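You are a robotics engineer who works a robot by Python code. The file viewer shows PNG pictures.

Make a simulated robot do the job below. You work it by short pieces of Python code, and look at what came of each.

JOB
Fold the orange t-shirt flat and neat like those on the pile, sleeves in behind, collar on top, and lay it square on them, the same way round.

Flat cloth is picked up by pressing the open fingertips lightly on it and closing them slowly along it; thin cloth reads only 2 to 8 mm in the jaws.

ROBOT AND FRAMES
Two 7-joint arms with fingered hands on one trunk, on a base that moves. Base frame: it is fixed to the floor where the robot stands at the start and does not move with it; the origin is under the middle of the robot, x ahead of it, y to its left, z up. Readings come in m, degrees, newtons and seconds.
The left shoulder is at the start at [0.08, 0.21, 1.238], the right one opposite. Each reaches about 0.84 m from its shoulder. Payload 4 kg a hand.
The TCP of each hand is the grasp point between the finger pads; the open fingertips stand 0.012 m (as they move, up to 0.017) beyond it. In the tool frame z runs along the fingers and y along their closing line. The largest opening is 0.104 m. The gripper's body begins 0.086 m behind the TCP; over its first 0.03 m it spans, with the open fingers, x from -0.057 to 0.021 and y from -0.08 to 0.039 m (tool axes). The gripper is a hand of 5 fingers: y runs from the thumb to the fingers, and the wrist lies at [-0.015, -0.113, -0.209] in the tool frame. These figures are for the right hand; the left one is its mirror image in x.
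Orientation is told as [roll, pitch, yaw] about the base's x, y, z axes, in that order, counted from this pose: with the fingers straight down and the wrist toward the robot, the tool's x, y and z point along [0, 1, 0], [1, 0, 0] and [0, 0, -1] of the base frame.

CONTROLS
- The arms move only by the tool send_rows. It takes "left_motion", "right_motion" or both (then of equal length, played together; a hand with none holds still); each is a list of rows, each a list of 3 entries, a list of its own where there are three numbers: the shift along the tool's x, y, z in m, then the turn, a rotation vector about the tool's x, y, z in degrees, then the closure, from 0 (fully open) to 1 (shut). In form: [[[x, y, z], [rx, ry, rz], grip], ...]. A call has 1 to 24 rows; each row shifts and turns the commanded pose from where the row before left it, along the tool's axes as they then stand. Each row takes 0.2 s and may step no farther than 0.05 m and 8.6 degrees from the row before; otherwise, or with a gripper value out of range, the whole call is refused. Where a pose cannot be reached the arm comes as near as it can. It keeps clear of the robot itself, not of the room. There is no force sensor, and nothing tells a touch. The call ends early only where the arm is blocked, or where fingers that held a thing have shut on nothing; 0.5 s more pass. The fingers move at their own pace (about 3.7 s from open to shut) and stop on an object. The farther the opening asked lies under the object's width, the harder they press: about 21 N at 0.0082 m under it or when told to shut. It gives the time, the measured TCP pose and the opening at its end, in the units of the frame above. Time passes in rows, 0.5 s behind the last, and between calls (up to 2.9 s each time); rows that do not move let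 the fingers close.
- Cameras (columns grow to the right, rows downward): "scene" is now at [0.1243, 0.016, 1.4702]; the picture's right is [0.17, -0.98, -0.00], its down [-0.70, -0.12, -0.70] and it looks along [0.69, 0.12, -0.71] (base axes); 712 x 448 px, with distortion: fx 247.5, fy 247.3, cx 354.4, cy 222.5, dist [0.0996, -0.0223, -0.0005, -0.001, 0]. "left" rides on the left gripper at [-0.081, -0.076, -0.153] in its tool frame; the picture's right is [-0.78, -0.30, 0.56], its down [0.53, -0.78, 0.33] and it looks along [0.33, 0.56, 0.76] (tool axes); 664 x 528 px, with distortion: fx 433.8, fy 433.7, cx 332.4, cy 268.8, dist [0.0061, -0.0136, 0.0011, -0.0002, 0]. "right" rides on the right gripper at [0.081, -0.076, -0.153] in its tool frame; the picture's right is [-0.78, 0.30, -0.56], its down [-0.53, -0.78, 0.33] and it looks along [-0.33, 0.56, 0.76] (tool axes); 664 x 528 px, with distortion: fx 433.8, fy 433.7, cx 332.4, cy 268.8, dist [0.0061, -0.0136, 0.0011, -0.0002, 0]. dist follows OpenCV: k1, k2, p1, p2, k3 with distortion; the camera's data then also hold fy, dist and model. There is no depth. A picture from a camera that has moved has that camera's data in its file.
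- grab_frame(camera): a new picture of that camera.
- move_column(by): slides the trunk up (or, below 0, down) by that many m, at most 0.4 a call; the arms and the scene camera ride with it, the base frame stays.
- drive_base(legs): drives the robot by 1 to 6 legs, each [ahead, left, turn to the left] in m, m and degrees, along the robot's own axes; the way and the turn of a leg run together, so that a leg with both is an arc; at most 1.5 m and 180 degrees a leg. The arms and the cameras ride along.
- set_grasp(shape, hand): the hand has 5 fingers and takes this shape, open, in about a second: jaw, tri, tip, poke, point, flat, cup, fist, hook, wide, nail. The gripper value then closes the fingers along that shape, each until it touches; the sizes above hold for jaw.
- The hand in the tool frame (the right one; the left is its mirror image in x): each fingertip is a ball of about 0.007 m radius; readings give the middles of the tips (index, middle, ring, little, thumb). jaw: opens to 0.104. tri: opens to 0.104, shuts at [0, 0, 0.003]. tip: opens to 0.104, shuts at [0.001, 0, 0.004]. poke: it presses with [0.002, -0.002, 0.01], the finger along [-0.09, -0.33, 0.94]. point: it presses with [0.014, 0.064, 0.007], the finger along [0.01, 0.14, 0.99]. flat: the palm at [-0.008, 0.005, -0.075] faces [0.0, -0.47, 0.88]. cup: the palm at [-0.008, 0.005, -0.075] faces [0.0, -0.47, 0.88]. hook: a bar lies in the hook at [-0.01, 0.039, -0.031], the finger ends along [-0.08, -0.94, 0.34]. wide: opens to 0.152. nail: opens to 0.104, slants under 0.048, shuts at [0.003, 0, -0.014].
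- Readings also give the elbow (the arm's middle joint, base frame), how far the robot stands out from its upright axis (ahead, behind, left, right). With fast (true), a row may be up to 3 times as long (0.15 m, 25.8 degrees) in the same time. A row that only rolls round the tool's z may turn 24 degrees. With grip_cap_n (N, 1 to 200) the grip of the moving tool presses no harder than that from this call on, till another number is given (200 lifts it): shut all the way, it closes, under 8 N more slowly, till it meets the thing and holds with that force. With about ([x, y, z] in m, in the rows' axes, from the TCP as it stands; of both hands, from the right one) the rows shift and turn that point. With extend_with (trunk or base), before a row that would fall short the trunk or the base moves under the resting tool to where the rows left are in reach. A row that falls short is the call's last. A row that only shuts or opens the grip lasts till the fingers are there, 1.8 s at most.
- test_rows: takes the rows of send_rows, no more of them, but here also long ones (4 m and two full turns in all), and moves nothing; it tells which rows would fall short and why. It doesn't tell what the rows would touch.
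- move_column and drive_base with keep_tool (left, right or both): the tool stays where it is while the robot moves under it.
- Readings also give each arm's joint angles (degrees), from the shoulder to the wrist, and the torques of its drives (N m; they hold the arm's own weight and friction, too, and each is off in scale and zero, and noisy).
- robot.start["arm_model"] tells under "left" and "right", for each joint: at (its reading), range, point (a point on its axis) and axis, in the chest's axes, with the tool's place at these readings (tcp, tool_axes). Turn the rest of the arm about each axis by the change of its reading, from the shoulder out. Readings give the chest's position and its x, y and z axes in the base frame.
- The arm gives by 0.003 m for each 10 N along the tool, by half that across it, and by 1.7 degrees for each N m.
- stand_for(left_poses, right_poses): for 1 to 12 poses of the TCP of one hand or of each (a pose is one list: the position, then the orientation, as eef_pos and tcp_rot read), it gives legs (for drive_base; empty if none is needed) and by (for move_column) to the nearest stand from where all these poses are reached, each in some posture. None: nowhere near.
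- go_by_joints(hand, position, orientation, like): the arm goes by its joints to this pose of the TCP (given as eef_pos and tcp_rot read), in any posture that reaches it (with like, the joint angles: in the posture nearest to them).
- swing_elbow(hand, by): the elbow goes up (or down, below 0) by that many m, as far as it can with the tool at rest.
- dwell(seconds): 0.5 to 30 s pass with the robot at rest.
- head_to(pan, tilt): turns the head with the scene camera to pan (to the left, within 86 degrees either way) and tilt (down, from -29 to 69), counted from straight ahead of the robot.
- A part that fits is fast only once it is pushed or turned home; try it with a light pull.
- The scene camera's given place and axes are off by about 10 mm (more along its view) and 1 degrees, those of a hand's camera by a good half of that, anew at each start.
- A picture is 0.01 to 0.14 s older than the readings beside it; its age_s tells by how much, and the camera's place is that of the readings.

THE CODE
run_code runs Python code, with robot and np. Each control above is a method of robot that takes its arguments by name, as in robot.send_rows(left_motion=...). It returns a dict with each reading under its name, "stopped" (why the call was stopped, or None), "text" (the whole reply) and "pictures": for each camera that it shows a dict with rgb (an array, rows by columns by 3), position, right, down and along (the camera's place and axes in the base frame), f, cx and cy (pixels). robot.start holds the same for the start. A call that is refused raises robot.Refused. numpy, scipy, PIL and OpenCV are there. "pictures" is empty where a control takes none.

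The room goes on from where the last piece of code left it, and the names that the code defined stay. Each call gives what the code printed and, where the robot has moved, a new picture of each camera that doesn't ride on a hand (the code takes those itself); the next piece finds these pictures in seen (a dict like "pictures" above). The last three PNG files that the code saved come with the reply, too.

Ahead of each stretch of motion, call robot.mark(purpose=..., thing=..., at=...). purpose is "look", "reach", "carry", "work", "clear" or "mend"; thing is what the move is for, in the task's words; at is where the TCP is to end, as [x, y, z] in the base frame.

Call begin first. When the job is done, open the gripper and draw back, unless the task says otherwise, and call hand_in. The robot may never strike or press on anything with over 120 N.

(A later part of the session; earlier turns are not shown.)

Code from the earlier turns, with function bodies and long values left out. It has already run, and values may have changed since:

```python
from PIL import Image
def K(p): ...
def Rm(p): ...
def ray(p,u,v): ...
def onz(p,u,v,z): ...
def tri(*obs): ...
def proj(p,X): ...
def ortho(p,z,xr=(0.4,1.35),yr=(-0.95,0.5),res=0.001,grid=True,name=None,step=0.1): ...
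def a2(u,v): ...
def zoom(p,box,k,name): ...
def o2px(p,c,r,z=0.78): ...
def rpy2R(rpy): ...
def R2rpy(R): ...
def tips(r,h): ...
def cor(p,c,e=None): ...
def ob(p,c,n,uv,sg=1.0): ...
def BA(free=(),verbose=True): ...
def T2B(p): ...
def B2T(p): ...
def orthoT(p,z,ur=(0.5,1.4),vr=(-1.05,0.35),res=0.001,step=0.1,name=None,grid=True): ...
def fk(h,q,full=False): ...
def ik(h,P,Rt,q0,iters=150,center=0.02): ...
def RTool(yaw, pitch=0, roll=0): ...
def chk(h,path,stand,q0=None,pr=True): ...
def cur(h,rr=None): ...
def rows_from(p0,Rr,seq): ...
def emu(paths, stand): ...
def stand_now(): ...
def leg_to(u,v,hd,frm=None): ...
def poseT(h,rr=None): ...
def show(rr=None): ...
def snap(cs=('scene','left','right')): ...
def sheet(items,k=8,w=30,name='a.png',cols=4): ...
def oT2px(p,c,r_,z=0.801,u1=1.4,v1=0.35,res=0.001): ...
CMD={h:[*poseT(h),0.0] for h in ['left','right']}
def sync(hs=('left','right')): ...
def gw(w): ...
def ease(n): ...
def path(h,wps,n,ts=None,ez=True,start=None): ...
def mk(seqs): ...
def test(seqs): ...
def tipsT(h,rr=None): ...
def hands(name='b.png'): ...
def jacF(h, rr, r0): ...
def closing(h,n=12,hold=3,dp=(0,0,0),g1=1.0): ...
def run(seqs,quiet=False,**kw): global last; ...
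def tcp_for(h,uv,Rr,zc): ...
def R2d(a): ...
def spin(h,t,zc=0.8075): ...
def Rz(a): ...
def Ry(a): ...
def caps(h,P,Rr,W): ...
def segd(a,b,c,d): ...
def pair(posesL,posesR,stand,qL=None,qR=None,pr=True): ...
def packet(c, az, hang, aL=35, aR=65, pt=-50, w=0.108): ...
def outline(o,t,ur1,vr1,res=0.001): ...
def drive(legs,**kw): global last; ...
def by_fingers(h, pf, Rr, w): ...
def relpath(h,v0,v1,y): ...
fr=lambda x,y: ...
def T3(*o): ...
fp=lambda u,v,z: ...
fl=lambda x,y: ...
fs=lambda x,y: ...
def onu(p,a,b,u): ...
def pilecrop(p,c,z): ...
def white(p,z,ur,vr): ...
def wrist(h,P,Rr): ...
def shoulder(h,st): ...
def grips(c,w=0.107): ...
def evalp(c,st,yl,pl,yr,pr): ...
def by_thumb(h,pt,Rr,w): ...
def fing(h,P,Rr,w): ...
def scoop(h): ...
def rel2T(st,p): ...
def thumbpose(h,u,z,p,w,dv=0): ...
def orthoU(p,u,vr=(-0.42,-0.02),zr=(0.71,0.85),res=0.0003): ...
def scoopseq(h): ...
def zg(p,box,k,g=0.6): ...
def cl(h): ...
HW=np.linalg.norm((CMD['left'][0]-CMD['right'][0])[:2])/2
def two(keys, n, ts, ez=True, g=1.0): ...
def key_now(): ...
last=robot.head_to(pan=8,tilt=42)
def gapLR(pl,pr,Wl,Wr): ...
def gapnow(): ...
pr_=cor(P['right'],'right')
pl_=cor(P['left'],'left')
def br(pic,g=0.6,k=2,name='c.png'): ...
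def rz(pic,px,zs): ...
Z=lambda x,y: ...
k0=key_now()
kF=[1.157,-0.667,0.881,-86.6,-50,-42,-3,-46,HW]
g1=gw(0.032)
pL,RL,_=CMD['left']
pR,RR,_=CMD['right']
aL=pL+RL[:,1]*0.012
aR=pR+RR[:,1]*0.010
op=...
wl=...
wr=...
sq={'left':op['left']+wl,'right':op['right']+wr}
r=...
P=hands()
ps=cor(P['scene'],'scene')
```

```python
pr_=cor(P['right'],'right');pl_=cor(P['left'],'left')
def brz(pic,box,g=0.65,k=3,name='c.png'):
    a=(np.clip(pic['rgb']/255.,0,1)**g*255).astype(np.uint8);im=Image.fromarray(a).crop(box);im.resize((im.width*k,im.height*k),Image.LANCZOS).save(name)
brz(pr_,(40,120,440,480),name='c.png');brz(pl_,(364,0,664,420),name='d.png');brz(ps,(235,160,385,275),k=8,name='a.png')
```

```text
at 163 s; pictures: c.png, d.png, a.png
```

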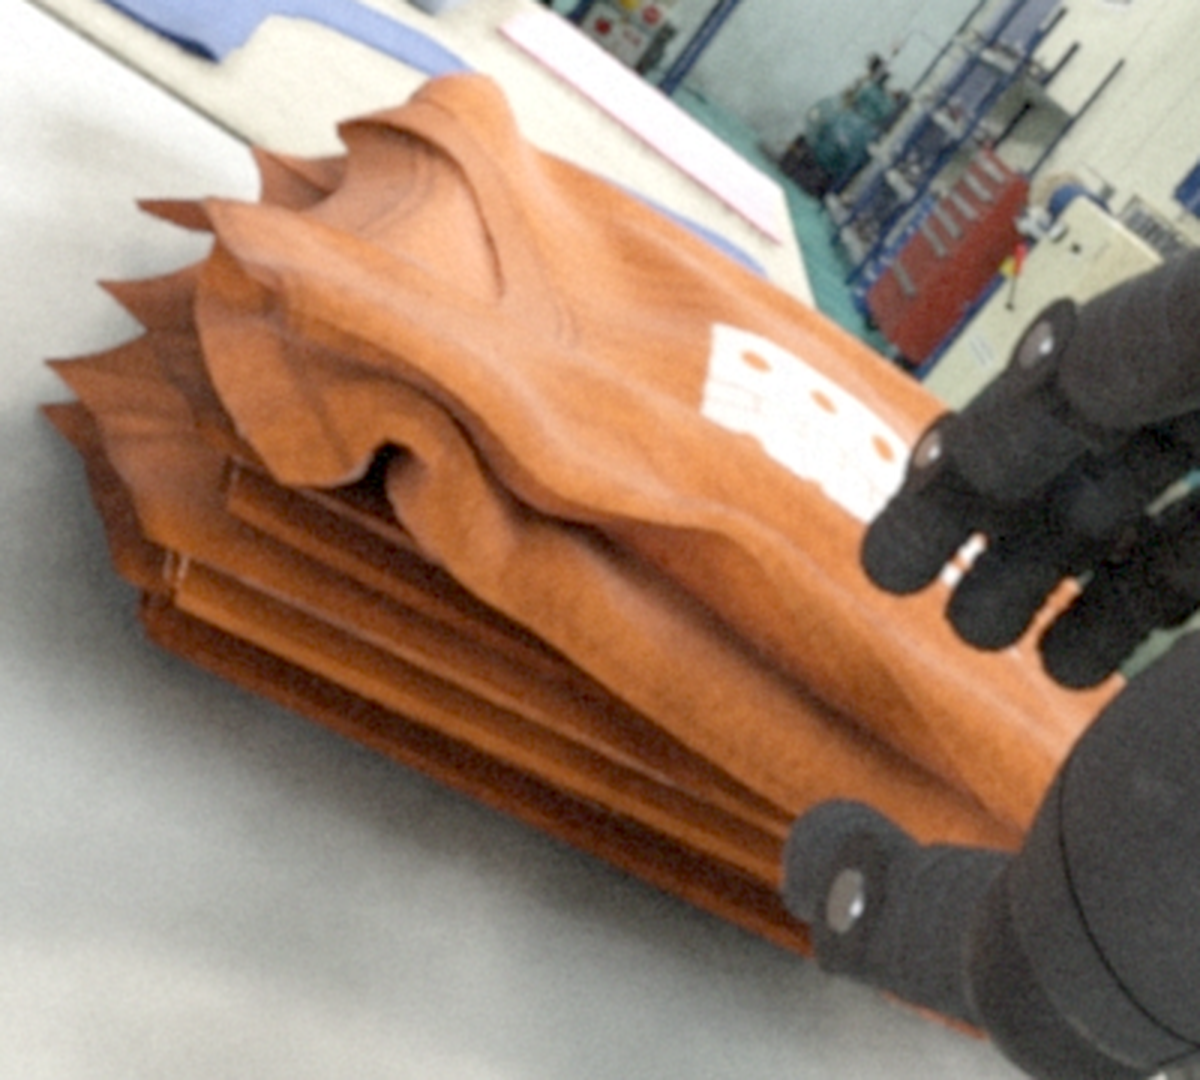

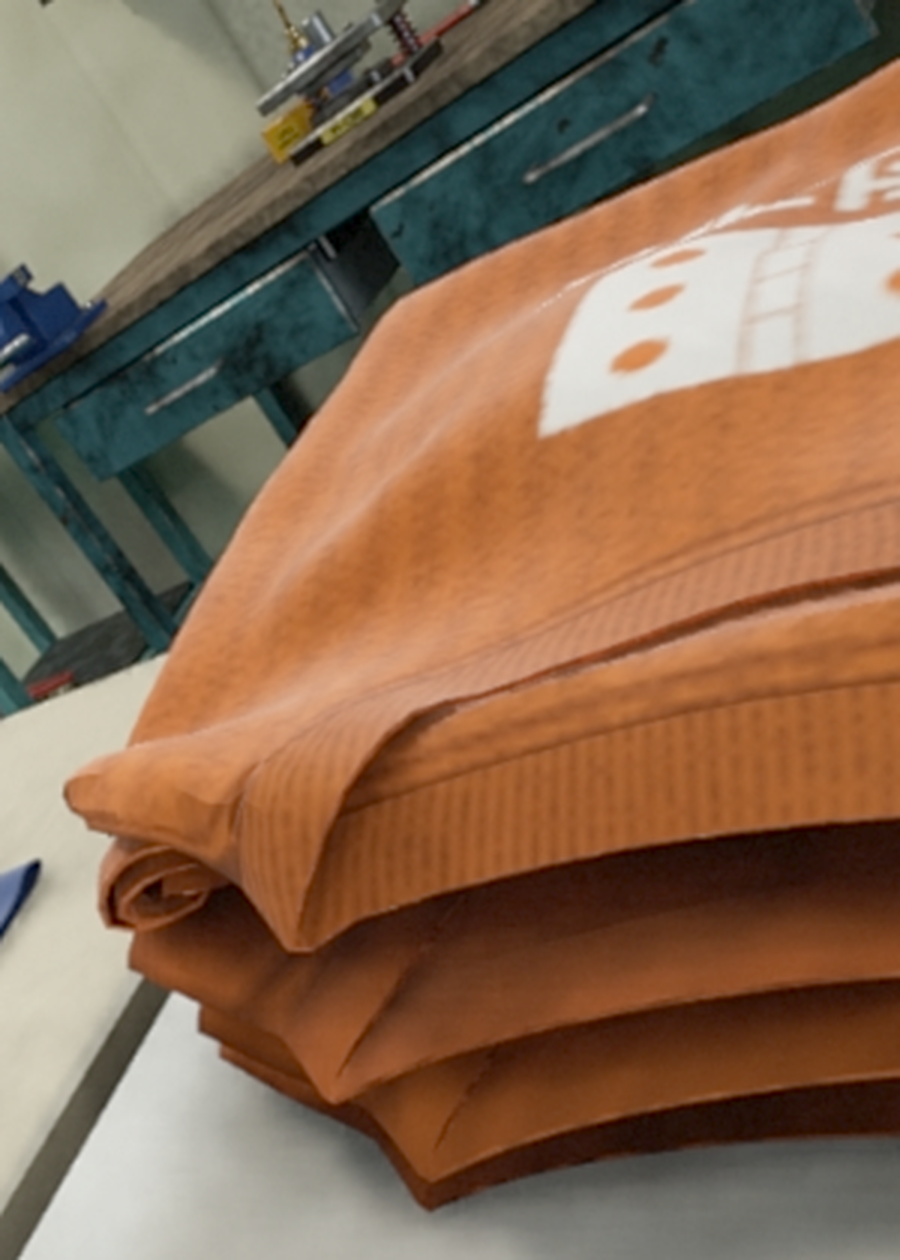

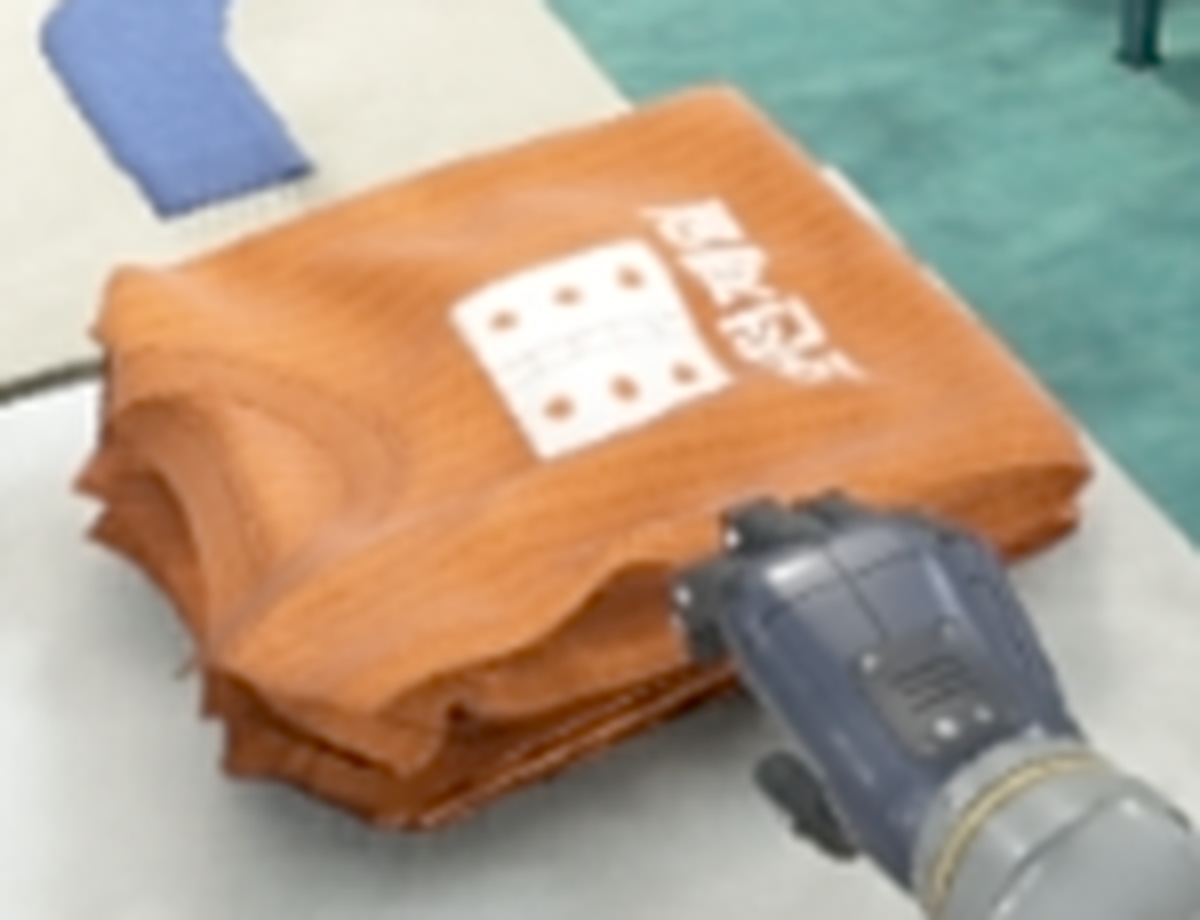

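```python
Rr_=lambda x,y:(40+x/3-0.5,120+y/3-0.5);Ll_=lambda x,y:(364+x/3-0.5,y/3-0.5)
for nm,o in [('kink',[(ps,*Z(455,706)),(pr_,*Rr_(390,445))]),('lower corner',[(ps,*Z(405,778)),(pr_,*Rr_(315,487))]),('near collar tip',[(ps,*Z(210,662)),(pr_,*Rr_(208,200))]),
  ('top bump',[(ps,*Z(635,565)),(pr_,*Rr_(725,530))]),('top dip',[(ps,*Z(530,645)),(pr_,*Rr_(560,515))]),('top shoulder',[(ps,*Z(385,705)),(pr_,*Rr_(350,350))]),
  ('far shoulder',[(ps,*Z(120,270)),(pr_,*Rr_(465,76)),(pl_,*Ll_(70,785))]),('far collar tip',[(ps,*Z(78,485)),(pr_,*Rr_(140,205)),(pl_,*Ll_(303,950))]),
  ('collar ridge',[(ps,*Z(140,402)),(pr_,*Rr_(340,125)),(pl_,*Ll_(410,715))]),('logo fl',[(ps,*Z(450,310)),(pr_,*Rr_(713,325)),(pl_,*Ll_(540,438))]),
  ('dot1',[(ps,*Z(503,320)),(pr_,*Rr_(755,361)),(pl_,*Ll_(640,357))]),('dot2',[(ps,*Z(567,295)),(pr_,*Rr_(823,401)),(pl_,*Ll_(657,296))]),('dot3',[(ps,*Z(630,277)),(pr_,*Rr_(882,447)),(pl_,*Ll_(678,258))]),
  ('dot4',[(ps,*Z(558,407)),(pl_,*Ll_(905,280))]),('fold far',[(ps,*Z(715,88)),(pl_,*Ll_(398,300))])]:
    print(nm,T3(*o))
for nm,px,zs in [('lower edge',(470,590),(0.85,0.86,0.87)),('lower edge',(620,700),(0.84,0.85,0.86)),('lower edge',(790,810),(0.84,0.85,0.86)),('pile edge',(235,462),(0.85,0.855,0.86)),('pile edge',(420,555),(0.85,0.855,0.86))]:
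    print(nm,rz(pr_,Rr_(*px),zs))
for nm,px,zs in [('lower edge',(500,722),(0.85,0.86,0.87)),('lower edge',(600,695),(0.84,0.85,0.86)),('lower edge',(680,668),(0.84,0.85,0.86))]:
    print(nm,rz(ps,Z(*px),zs))
print('roll',rz(pl_,Ll_(150,890),(0.86,0.865,0.87,0.875)))
```

```text
kink (array([ 1.004, -0.678,  0.881]), [0.0006, 0.0006])
lower corner (array([ 0.996, -0.663,  0.867]), [0.0074, 0.0074])
near collar tip (array([ 1.068, -0.616,  0.877]), [0.0018, 0.0018])
top bump (array([ 1.024, -0.75 ,  0.895]), [0.0033, 0.0033])
top dip (array([ 1.019, -0.713,  0.88 ]), [0.0018, 0.0018])
top shoulder (array([ 1.007, -0.66 ,  0.891]), [0.0022, 0.0022])
far shoulder (array([ 1.278, -0.636,  0.897]), [0.0036, 0.0053, 0.0028])
far collar tip (array([ 1.208, -0.594,  0.847]), [0.0073, 0.0357, 0.0286])
collar ridge (array([ 1.19 , -0.624,  0.89 ]), [0.0074, 0.0154, 0.0085])
logo fl (array([ 1.205, -0.749,  0.889]), [0.0005, 0.0007, 0.0012])
dot1 (array([ 1.184, -0.765,  0.891]), [0.0003, 0.0005, 0.0008])
dot2 (array([ 1.185, -0.793,  0.894]), [0.0005, 0.0008, 0.0012])
dot3 (array([ 1.187, -0.821,  0.892]), [0.0005, 0.0007, 0.0011])
dot4 (array([ 1.137, -0.767,  0.881]), [0.0018, 0.0018])
fold far (array([ 1.296, -0.911,  0.9  ]), [0.0011, 0.0011])
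lower edge [[1.026, -0.71, 0.85], [1.008, -0.707, 0.86], [0.99, -0.704, 0.87]]
lower edge [[1.035, -0.756, 0.84], [1.017, -0.75, 0.85], [1.0, -0.745, 0.86]]
lower edge [[1.029, -0.807, 0.84], [1.012, -0.798, 0.85], [0.995, -0.789, 0.86]]
pile edge [[1.024, -0.655, 0.85], [1.015, -0.656, 0.855], [1.006, -0.656, 0.86]]
pile edge [[1.029, -0.697, 0.85], [1.019, -0.696, 0.855], [1.01, -0.695, 0.86]]
lower edge [[1.017, -0.695, 0.85], [1.008, -0.693, 0.86], [0.999, -0.691, 0.87]]
lower edge [[1.021, -0.733, 0.84], [1.012, -0.73, 0.85], [1.003, -0.728, 0.86]]
lower edge [[1.019, -0.764, 0.84], [1.01, -0.761, 0.85], [1.001, -0.758, 0.86]]
roll [[1.292, -0.648, 0.86], [1.284, -0.64, 0.865], [1.276, -0.633, 0.87], [1.267, -0.626, 0.875]]
at 163 s; pictures: none, as the robot has not moved
```

```python
robot.mark(purpose="work",thing="pat the folded orange t-shirt flat",at=[float(x) for x in T2B([1.04,-0.69,0.83])])
last=robot.set_grasp(shape='flat',hand='right')
last=robot.set_grasp(shape='flat',hand='left');show();sync()
CMD['left'][2]=0.0;CMD['right'][2]=0.0
for h in ('right','left'):
    T_=np.array(last[h+'_fingertips']);print(h,T_)
    for pt in (-26,-28,-30): print(pt,(T_@RTool(0,pt).T).round(3).tolist(),(RTool(0,pt)@[-0.008,0.005,-0.075]).round(3))
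P=hands()
```

```text
t 164.5 stopped None stand [  0.426  -0.515 -38.2     1.147]
left [ 1.2192 -0.5296  0.93  ] [ -0.  -37.9 -54.8] w 0.096 q [36.6, 47.8, 17.2, 58.6, 56.1, -73.6, -69.5] tau [0.27, 15.5, 0.71, 6.11, 1.04, 0.44, 0.07] elb [ 0.83 -0.41  0.93]
right [ 0.9158 -0.7497  0.9294] [ -0.  -39.9   0.2] w 0.096 q [13.3, 32.4, -61.8, 98.7, 1.6, -39.5, 27.4] tau [-0.16, 10.45, 2.46, 4.58, -0.55, 0.74, 0.06] elb [ 0.44 -0.86  0.89]
right [[ 0.0127  0.0959 -0.024 ]
 [-0.011   0.1059 -0.0198]
 [-0.032   0.099  -0.0236]
 [-0.0556  0.0739 -0.0347]
 [ 0.0419  0.0567 -0.0472]]
-26 [[0.076, 0.013, 0.064], [0.087, -0.011, 0.064], [0.079, -0.032, 0.065], [0.051, -0.056, 0.064], [0.03, 0.042, 0.067]] [-0.028 -0.008  0.07 ]
-28 [[0.073, 0.013, 0.066], [0.084, -0.011, 0.067], [0.076, -0.032, 0.067], [0.049, -0.056, 0.065], [0.028, 0.042, 0.068]] [-0.031 -0.008  0.069]
-30 [[0.071, 0.013, 0.069], [0.082, -0.011, 0.07], [0.074, -0.032, 0.07], [0.047, -0.056, 0.067], [0.026, 0.042, 0.069]] [-0.033 -0.008  0.067]
left [[-0.0109  0.0922 -0.0195]
 [ 0.0104  0.0992 -0.0139]
 [ 0.0313  0.0903 -0.016 ]
 [ 0.0526  0.0694 -0.0292]
 [-0.0461  0.0545 -0.0458]]
-26 [[0.074, -0.011, 0.058], [0.083, 0.01, 0.056], [0.074, 0.031, 0.054], [0.05, 0.053, 0.057], [0.029, -0.046, 0.065]] [-0.028 -0.008  0.07 ]
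-28 [[0.072, -0.011, 0.061], [0.081, 0.01, 0.059], [0.072, 0.031, 0.057], [0.048, 0.053, 0.058], [0.027, -0.046, 0.066]] [-0.031 -0.008  0.069]
-30 [[0.07, -0.011, 0.063], [0.079, 0.01, 0.062], [0.07, 0.031, 0.059], [0.046, 0.053, 0.06], [0.024, -0.046, 0.067]] [-0.033 -0.008  0.067]
at 165 s; pictures: scene, b.png
```

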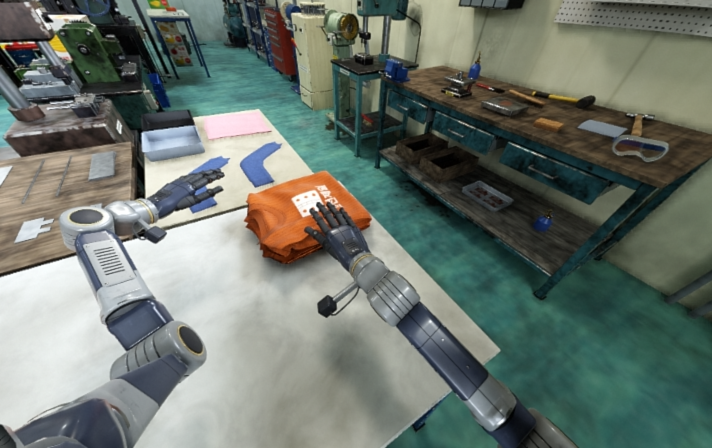

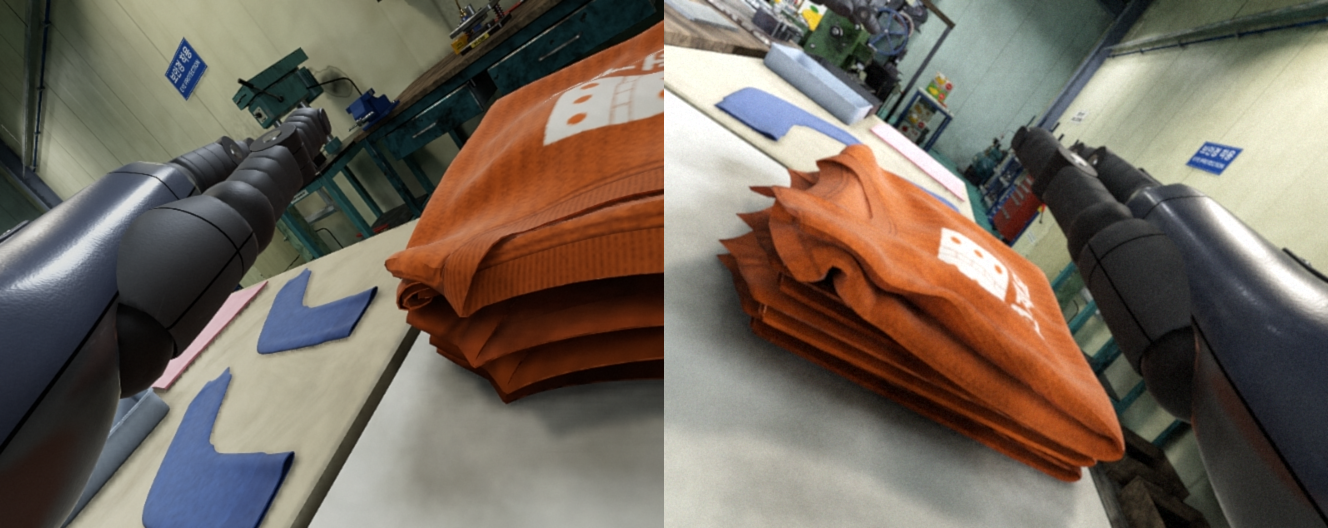

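```python
ZP=0.872-0.060
def patL(u,v,yaw,dz=0): return (np.array([u,v,ZP+dz]),RTool(yaw,-28),0.0)
pats=[(patL(1.245,-0.635,-62),patL(1.015,-0.69,8)),(patL(1.24,-0.745,-52),patL(1.025,-0.785,-5)),(patL(1.235,-0.84,-45),patL(1.03,-0.88,-15))]
st=stand_now();qL,qR=np.array(last['left_joint angles']),np.array(last['right_joint angles'])
cl0,cr0=CMD['left'],CMD['right']
for a,b in pats:
    sl=path('left',[a],8,start=cl0);sr=path('right',[b],8,start=cr0)
    r,qL,qR=pair([x[:2] for x in sl],[x[:2] for x in sr],tuple(st),qL,qR,pr=False)
    pair([a[:2]],[b[:2]],tuple(st),qL,qR)
    print(chk('left',[a[:2]],tuple(st),qL,False)[0][3][[3,5]].round(3),chk('right',[b[:2]],tuple(st),qR,False)[0][3][[3,5]].round(3))
    cl0,cr0=a,b
test({'left':[p[0] for p in pats],'right':[p[1] for p in pats]})
```

```text
L [ 1.25 -0.64  0.81] e0.000 r0.588 [ 31.  61.   7.  16.  61. -55. -88.] ez 0.99 | R e0.000 r0.507 [-11.  48. -58.  57.  16. -25.  26.] ez 0.94 | gap 0.120 upper cam
[[ 0.868 -0.43   0.987]
 [ 1.165 -0.453  0.944]] [[ 0.54  -0.84   0.938]
 [ 0.821 -0.732  0.943]]
L [ 1.24 -0.74  0.81] e0.000 r0.582 [ 18.  59.   6.  22.  55. -35. -70.] ez 0.97 | R e0.000 r0.515 [-10.  46. -48.  54.   5. -28.  31.] ez 0.93 | gap 0.084 cam fing
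[[ 0.845 -0.486  0.974]
 [ 1.129 -0.579  0.944]] [[ 0.531 -0.84   0.931]
 [ 0.826 -0.783  0.943]]
L [ 1.24 -0.84  0.81] e0.033 r0.598 [  7.  69.  11.   5.  52. -14. -69.] ez 1.02 | R e0.000 r0.533 [ -7.  48. -43.  48.   1. -27.  33.] ez 0.94 | gap 0.054 cam palm
[[ 0.849 -0.542  1.024]
 [ 1.105 -0.686  0.963]] [[ 0.534 -0.849  0.938]
 [ 0.834 -0.843  0.943]]
left_motion 3 max step 0.1603 12.24
right_motion 3 max step 0.1649 14.22
every row is in reach
at 165 s; pictures: scene
```

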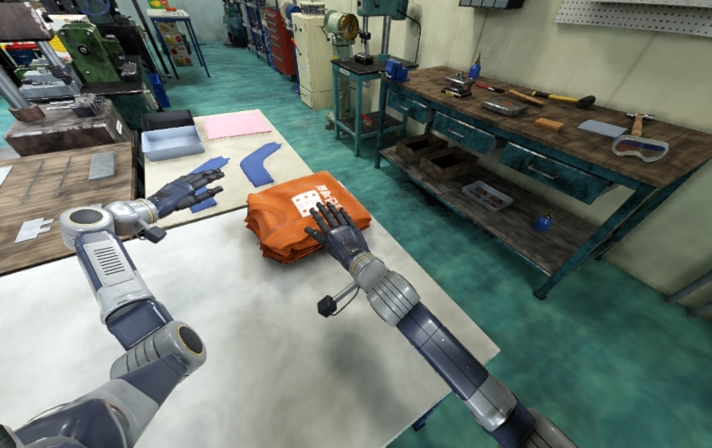

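```python
def patP(u,v,yaw,zp=0.872,pitch=-27):
    Rr=RTool(yaw,pitch);h=(Rr@[-0.011,0.1059,-0.0198])[2]-0.007
    return (np.array([u,v,zp-h]),Rr,0.0)
A=(1.243,-0.637,-60);B=(1.012,-0.688,8)
sl=path('left',[patP(*A,0.925),patP(*A,0.873)],12,[0.62,1.0]);sr=path('right',[patP(*B,0.925),patP(*B,0.871)],12,[0.62,1.0])
sl+=[sl[-1]]*2;sr+=[sr[-1]]*2
sl+=path('left',[patP(*A,0.915),patP(1.235,-0.69,-55,0.945,-25)],7,[0.45,1.0],start=sl[-1]);sr+=path('right',[patP(*B,0.915),patP(1.012,-0.775,0,0.945)],7,[0.4,1.0],start=sr[-1])
sq={'left':sl,'right':sr}
r,_,_=pair([x[:2] for x in sl],[x[:2] for x in sr],tuple(stand_now()),np.array(last['left_joint angles']),np.array(last['right_joint angles']),pr=False);print(np.round(r,3)[:,2])
if test(sq) and min(x[2] for x in r)>0.03: run(sq)
P=hands();ps=cor(P['scene'],'scene');pr_=cor(P['right'],'right');pl_=cor(P['left'],'left')
brz(ps,(235,160,385,275),k=8,name='a.png')
```

```text
[0.167 0.158 0.146 0.131 0.117 0.106 0.105 0.105 0.106 0.108 0.11  0.111
 0.111 0.111 0.109 0.107 0.107 0.11  0.126 0.131 0.133]
left_motion 21 max step 0.0247 2.3
right_motion 21 max step 0.0307 2.86
every row is in reach

t 169.4 stopped None stand [  0.426  -0.515 -38.2     1.148]
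left [ 1.2347 -0.6905  0.8902] [  0.1 -25.4 -55.3] w 0.0 q [21.8, 56.4, 8.4, 43.2, 41.1, -56.5, -56.1] tau [-0.17, 17.28, 0.84, 6.81, 0.67, 0.6, 0.05] elb [ 0.85 -0.47  0.96]
right [ 1.0119 -0.7759  0.8865] [ -0.1 -27.3  -0.2] w 0.0 q [-1.0, 53.7, -59.6, 67.9, 19.4, -38.2, 27.8] tau [-0.54, 14.88, 4.05, 4.09, -0.52, 0.8, 0.03] elb [ 0.53 -0.89  0.96]
left meas-cmd mm [-0.3 -0.5  0.9] deg [-0.3 -0.3 -0.3] w 0.0
right meas-cmd mm [-0.1 -0.9  0.2] deg [-0.1 -0.3 -0.2] w 0.0
at 169 s; pictures: scene, b.png, a.png
```

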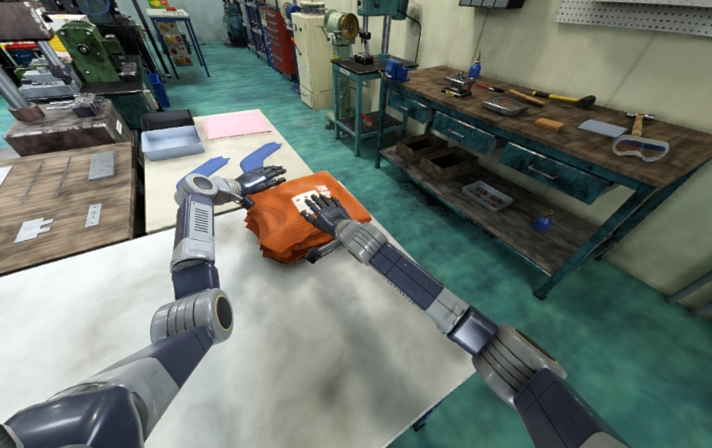

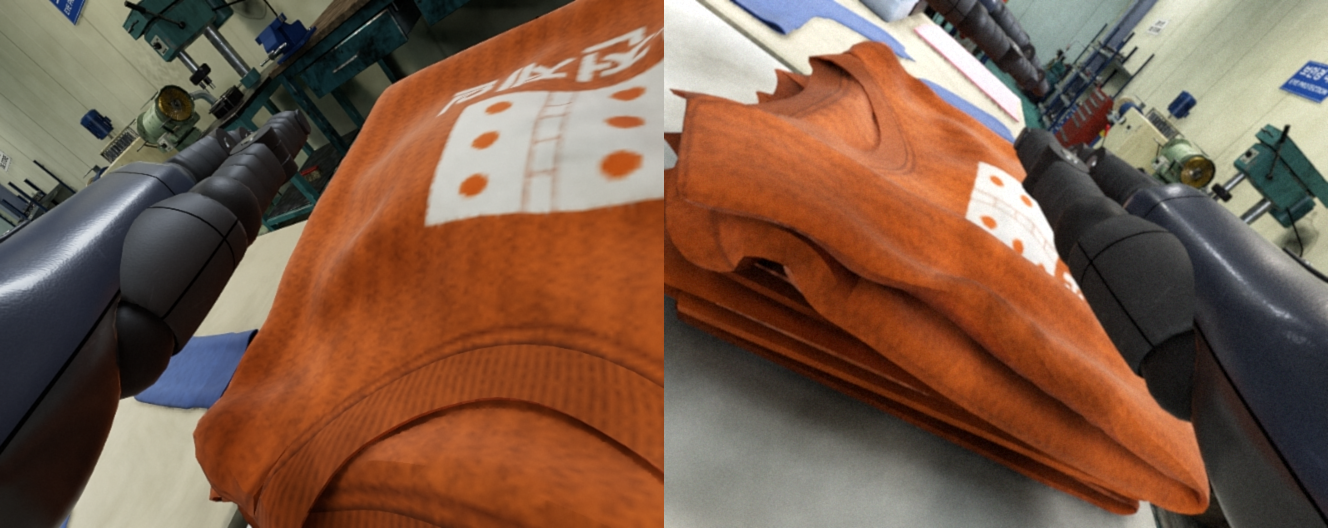

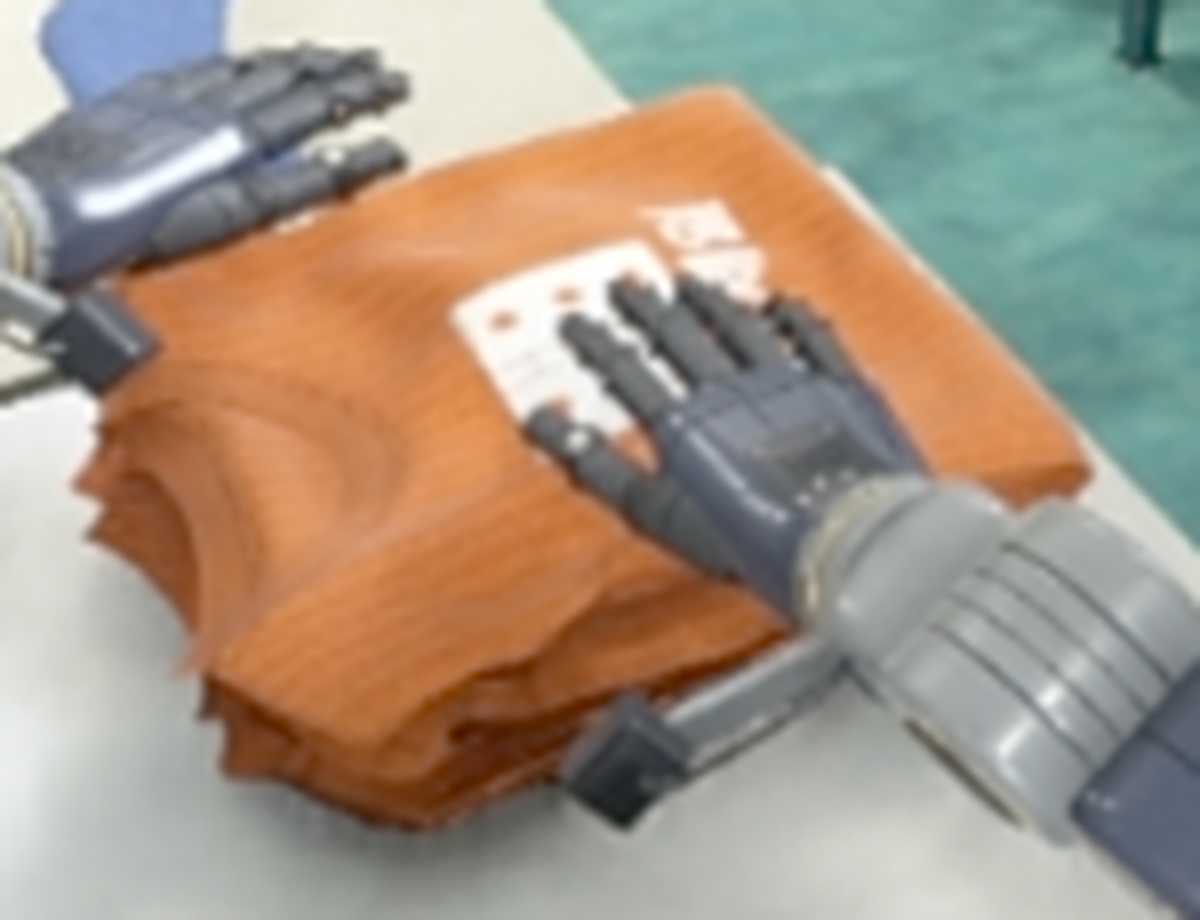

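```python
robot.mark(purpose="work",thing="pat the folded orange t-shirt flat",at=[float(x) for x in T2B([1.04,-0.885,0.815])])
A2=(1.225,-0.745,-52);B2=(1.022,-0.78,-3);A3=(1.228,-0.845,-42);B3=(1.035,-0.885,-12)
sl=path('left',[patP(*A2,0.915,-24),patP(*A2,0.872,-24)],8,[0.55,1.0]);sr=path('right',[patP(*B2,0.915),patP(*B2,0.871)],8,[0.45,1.0])
sl+=[sl[-1]]*2;sr+=[sr[-1]]*2
sl+=path('left',[patP(*A2,0.908,-24),patP(1.226,-0.795,-47,0.925,-24),patP(*A3,0.912,-24),patP(*A3,0.874,-24)],12,[0.25,0.48,0.71,1.0],start=sl[-1])
sr+=path('right',[patP(*B2,0.908),patP(1.028,-0.833,-8,0.925),patP(*B3,0.912),patP(*B3,0.872)],12,[0.25,0.48,0.71,1.0],start=sr[-1])
sl+=[sl[-1]]*2;sr+=[sr[-1]]*2
sq={'left':sl,'right':sr}
r,qa,qb=pair([x[:2] for x in sl],[x[:2] for x in sr],tuple(stand_now()),np.array(last['left_joint angles']),np.array(last['right_joint angles']),pr=False);print(np.round(r,3)[:,[0,2]].T)
ok=test(sq) and min(x[2] for x in r)>0.03;print(ok)
```

```text
[[0.    0.    0.    0.    0.    0.    0.    0.    0.    0.    0.    0.
  0.    0.    0.    0.    0.    0.    0.    0.    0.01  0.017 0.017 0.017]
 [0.124 0.107 0.088 0.076 0.075 0.075 0.074 0.074 0.074 0.074 0.074 0.073
  0.073 0.072 0.066 0.059 0.05  0.044 0.044 0.045 0.045 0.045 0.045 0.045]]
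left_motion 24 max step 0.033 2.56
right_motion 24 max step 0.0346 2.48
every row is in reach

True
at 169 s; pictures: scene
```

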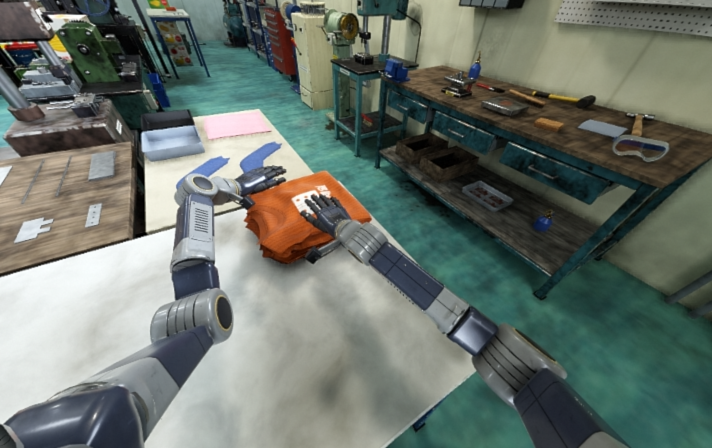

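```python
if run(sq):
    robot.mark(purpose="clear",thing="folded orange t-shirt",at=[float(x) for x in T2B([0.89,-0.79,0.93])])
    sl=path('left',[patP(*A3,0.92,-24),patP(1.21,-0.74,-48,0.97,-25),(np.array([1.19,-0.53,0.95]),RTool(-60,-25),0.0)],16,[0.22,0.52,1.0])
    sr=path('right',[patP(*B3,0.92),patP(0.98,-0.86,-8,0.965),(np.array([0.89,-0.79,0.93]),RTool(0,-30),0.0)],16,[0.22,0.55,1.0])
    sq={'left':sl,'right':sr}
    r,qa,qb=pair([x[:2] for x in sl],[x[:2] for x in sr],tuple(stand_now()),np.array(last['left_joint angles']),np.array(last['right_joint angles']),pr=False);print(np.round(r,3)[:,2])
    if test(sq) and min(x[2] for x in r)>0.03: run(sq)
P=hands();ps=cor(P['scene'],'scene');pr_=cor(P['right'],'right');pl_=cor(P['left'],'left')
brz(ps,(235,160,385,275),k=8,name='c.png')
orthoT(ps,0.878,ur=(0.9,1.42),vr=(-1.05,-0.5),res=0.0006,step=0.05,name='a.png')
```

```text
t 175.0 stopped None stand [  0.426  -0.515 -38.2     1.148]
left [ 1.2277 -0.8453  0.8202] [  0.3 -24.3 -42.4] w 0.0 q [5.1, 67.3, 5.9, 10.0, 23.6, -18.2, -33.1] tau [0.35, 18.57, 0.7, 6.51, -0.03, 0.8, 0.09] elb [ 0.84 -0.55  1.01]
right [ 1.0349 -0.8854  0.814 ] [ -0.1 -27.2 -12.2] w 0.0 q [-3.4, 52.4, -53.3, 47.1, 10.0, -25.3, 32.8] tau [-0.42, 16.84, 3.01, 4.6, -0.4, 0.61, 0.12] elb [ 0.54 -0.87  0.95]
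left meas-cmd mm [-0.3 -0.3  0.4] deg [ 0.  -0.4 -0.3] w 0.0
right meas-cmd mm [-0.1 -0.4  0.7] deg [-0.1 -0.2 -0.2] w 0.0
[0.045 0.045 0.044 0.044 0.047 0.066 0.1   0.138 0.168 0.201 0.218 0.226
 0.232 0.237 0.24  0.242]
left_motion 16 max step 0.0427 2.15
right_motion 16 max step 0.024 1.63
every row is in reach

t 179.2 stopped None stand [  0.426  -0.515 -38.2     1.147]
left [ 1.1902 -0.5291  0.9496] [  0.1 -25.1 -60.3] w 0.0 q [38.0, 53.0, 11.1, 62.3, 47.1, -85.6, -59.7] tau [-0.31, 15.93, 0.69, 5.94, 0.73, 0.65, 0.09] elb [ 0.85 -0.41  0.95]
right [ 0.89   -0.7898  0.9301] [ -0.1 -29.9  -0.3] w 0.0 q [20.8, 40.6, -64.6, 101.7, 17.7, -51.8, 22.3] tau [-0.32, 11.07, 3.4, 3.92, -0.48, 0.78, 0.08] elb [ 0.44 -0.9   0.91]
left meas-cmd mm [ 0.2  0.9 -0.4] deg [-0.  -0.1 -0.3] w 0.0
right meas-cmd mm [0.  0.2 0.1] deg [-0.1  0.1 -0.3] w 0.0
at 179 s; pictures: scene, b.png, c.png, a.png
```

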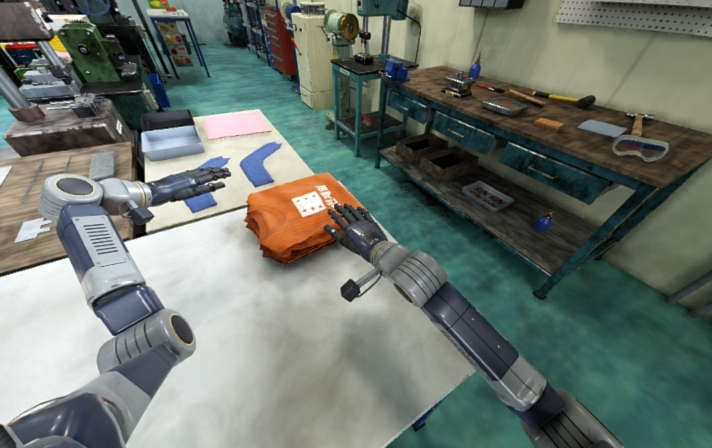

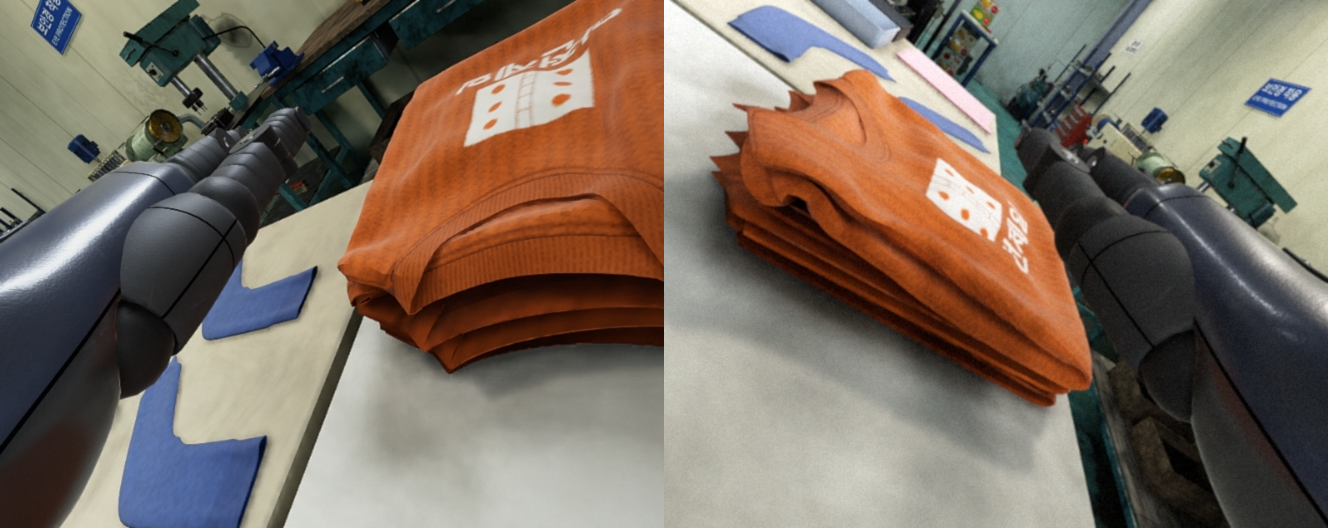

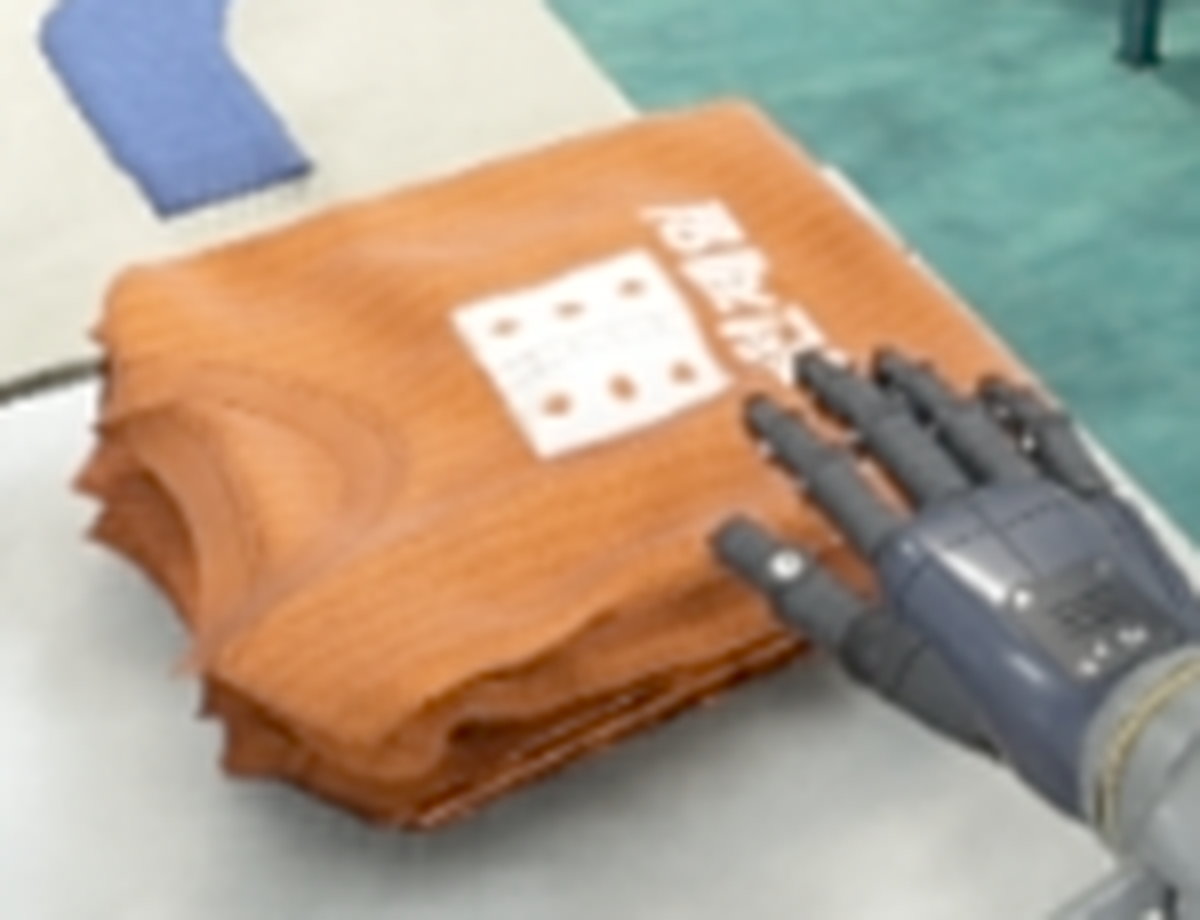

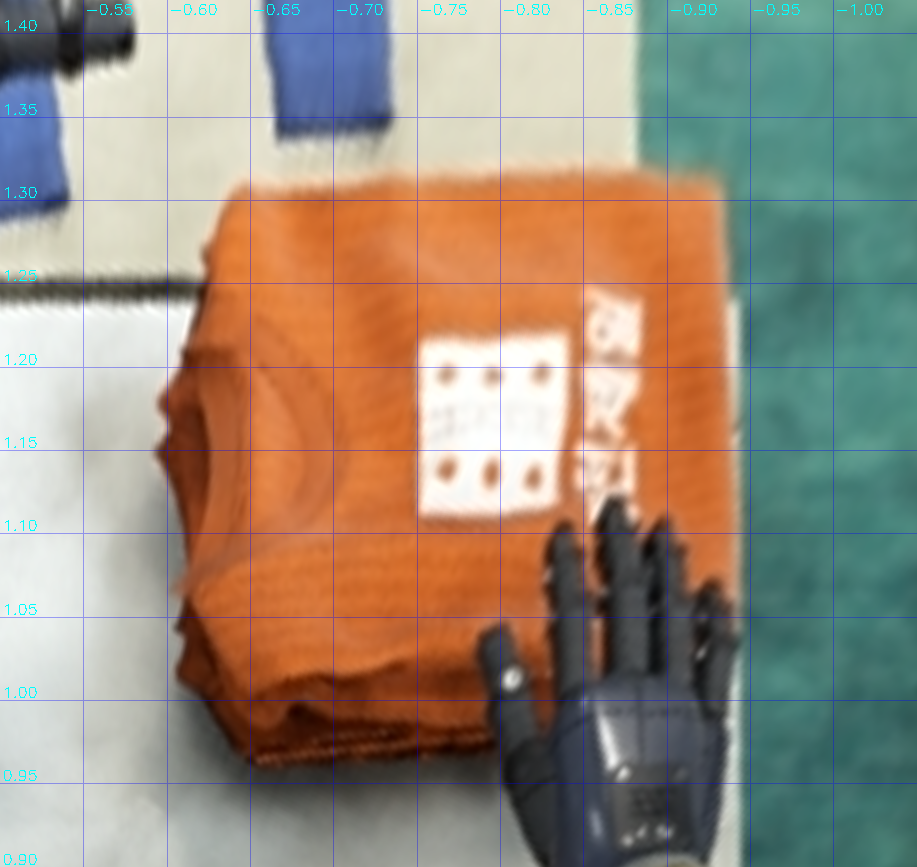

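```python
brz(pr_,(30,50,450,430),name='c.png');brz(pl_,(324,0,664,390),name='d.png')
def dots(pic,box):
    a=pic['rgb'][box[1]:box[3],box[0]:box[2]].astype(float);w=(a[...,2]/np.maximum(a[...,0],1)>0.7)&(a[...,0]>120)
    from scipy import ndimage as ni
    lab,n=ni.label(w);k=np.argmax(ni.sum(w,lab,range(1,n+1)))+1;m=ni.binary_fill_holes(lab==k);hol=m&~(lab==k);l2,n2=ni.label(hol)
    return [(round(c[1]+box[0],1),round(c[0]+box[1],1),int(s)) for c,s in zip(ni.center_of_mass(hol,l2,range(1,n2+1)),ni.sum(hol,l2,range(1,n2+1))) if s>4]
print(dots(pl_,(455,40,610,155)));print(dots(pr_,(255,150,345,250)))
```

```text
[(np.float64(514.2), np.float64(69.4), 5), (np.float64(564.4), np.float64(71.7), 65), (np.float64(562.1), np.float64(83.4), 57), (np.float64(497.8), np.float64(88.7), 76), (np.float64(560.1), np.float64(99.1), 162), (np.float64(494.5), np.float64(106.5), 58), (np.float64(490.2), np.float64(123.6), 80)]
[(np.float64(284.9), np.float64(172.2), 10), (np.float64(279.8), np.float64(195.2), 58), (np.float64(326.5), np.float64(205.0), 18), (np.float64(300.6), np.float64(214.0), 76)]
at 179 s; pictures: c.png, d.png
```

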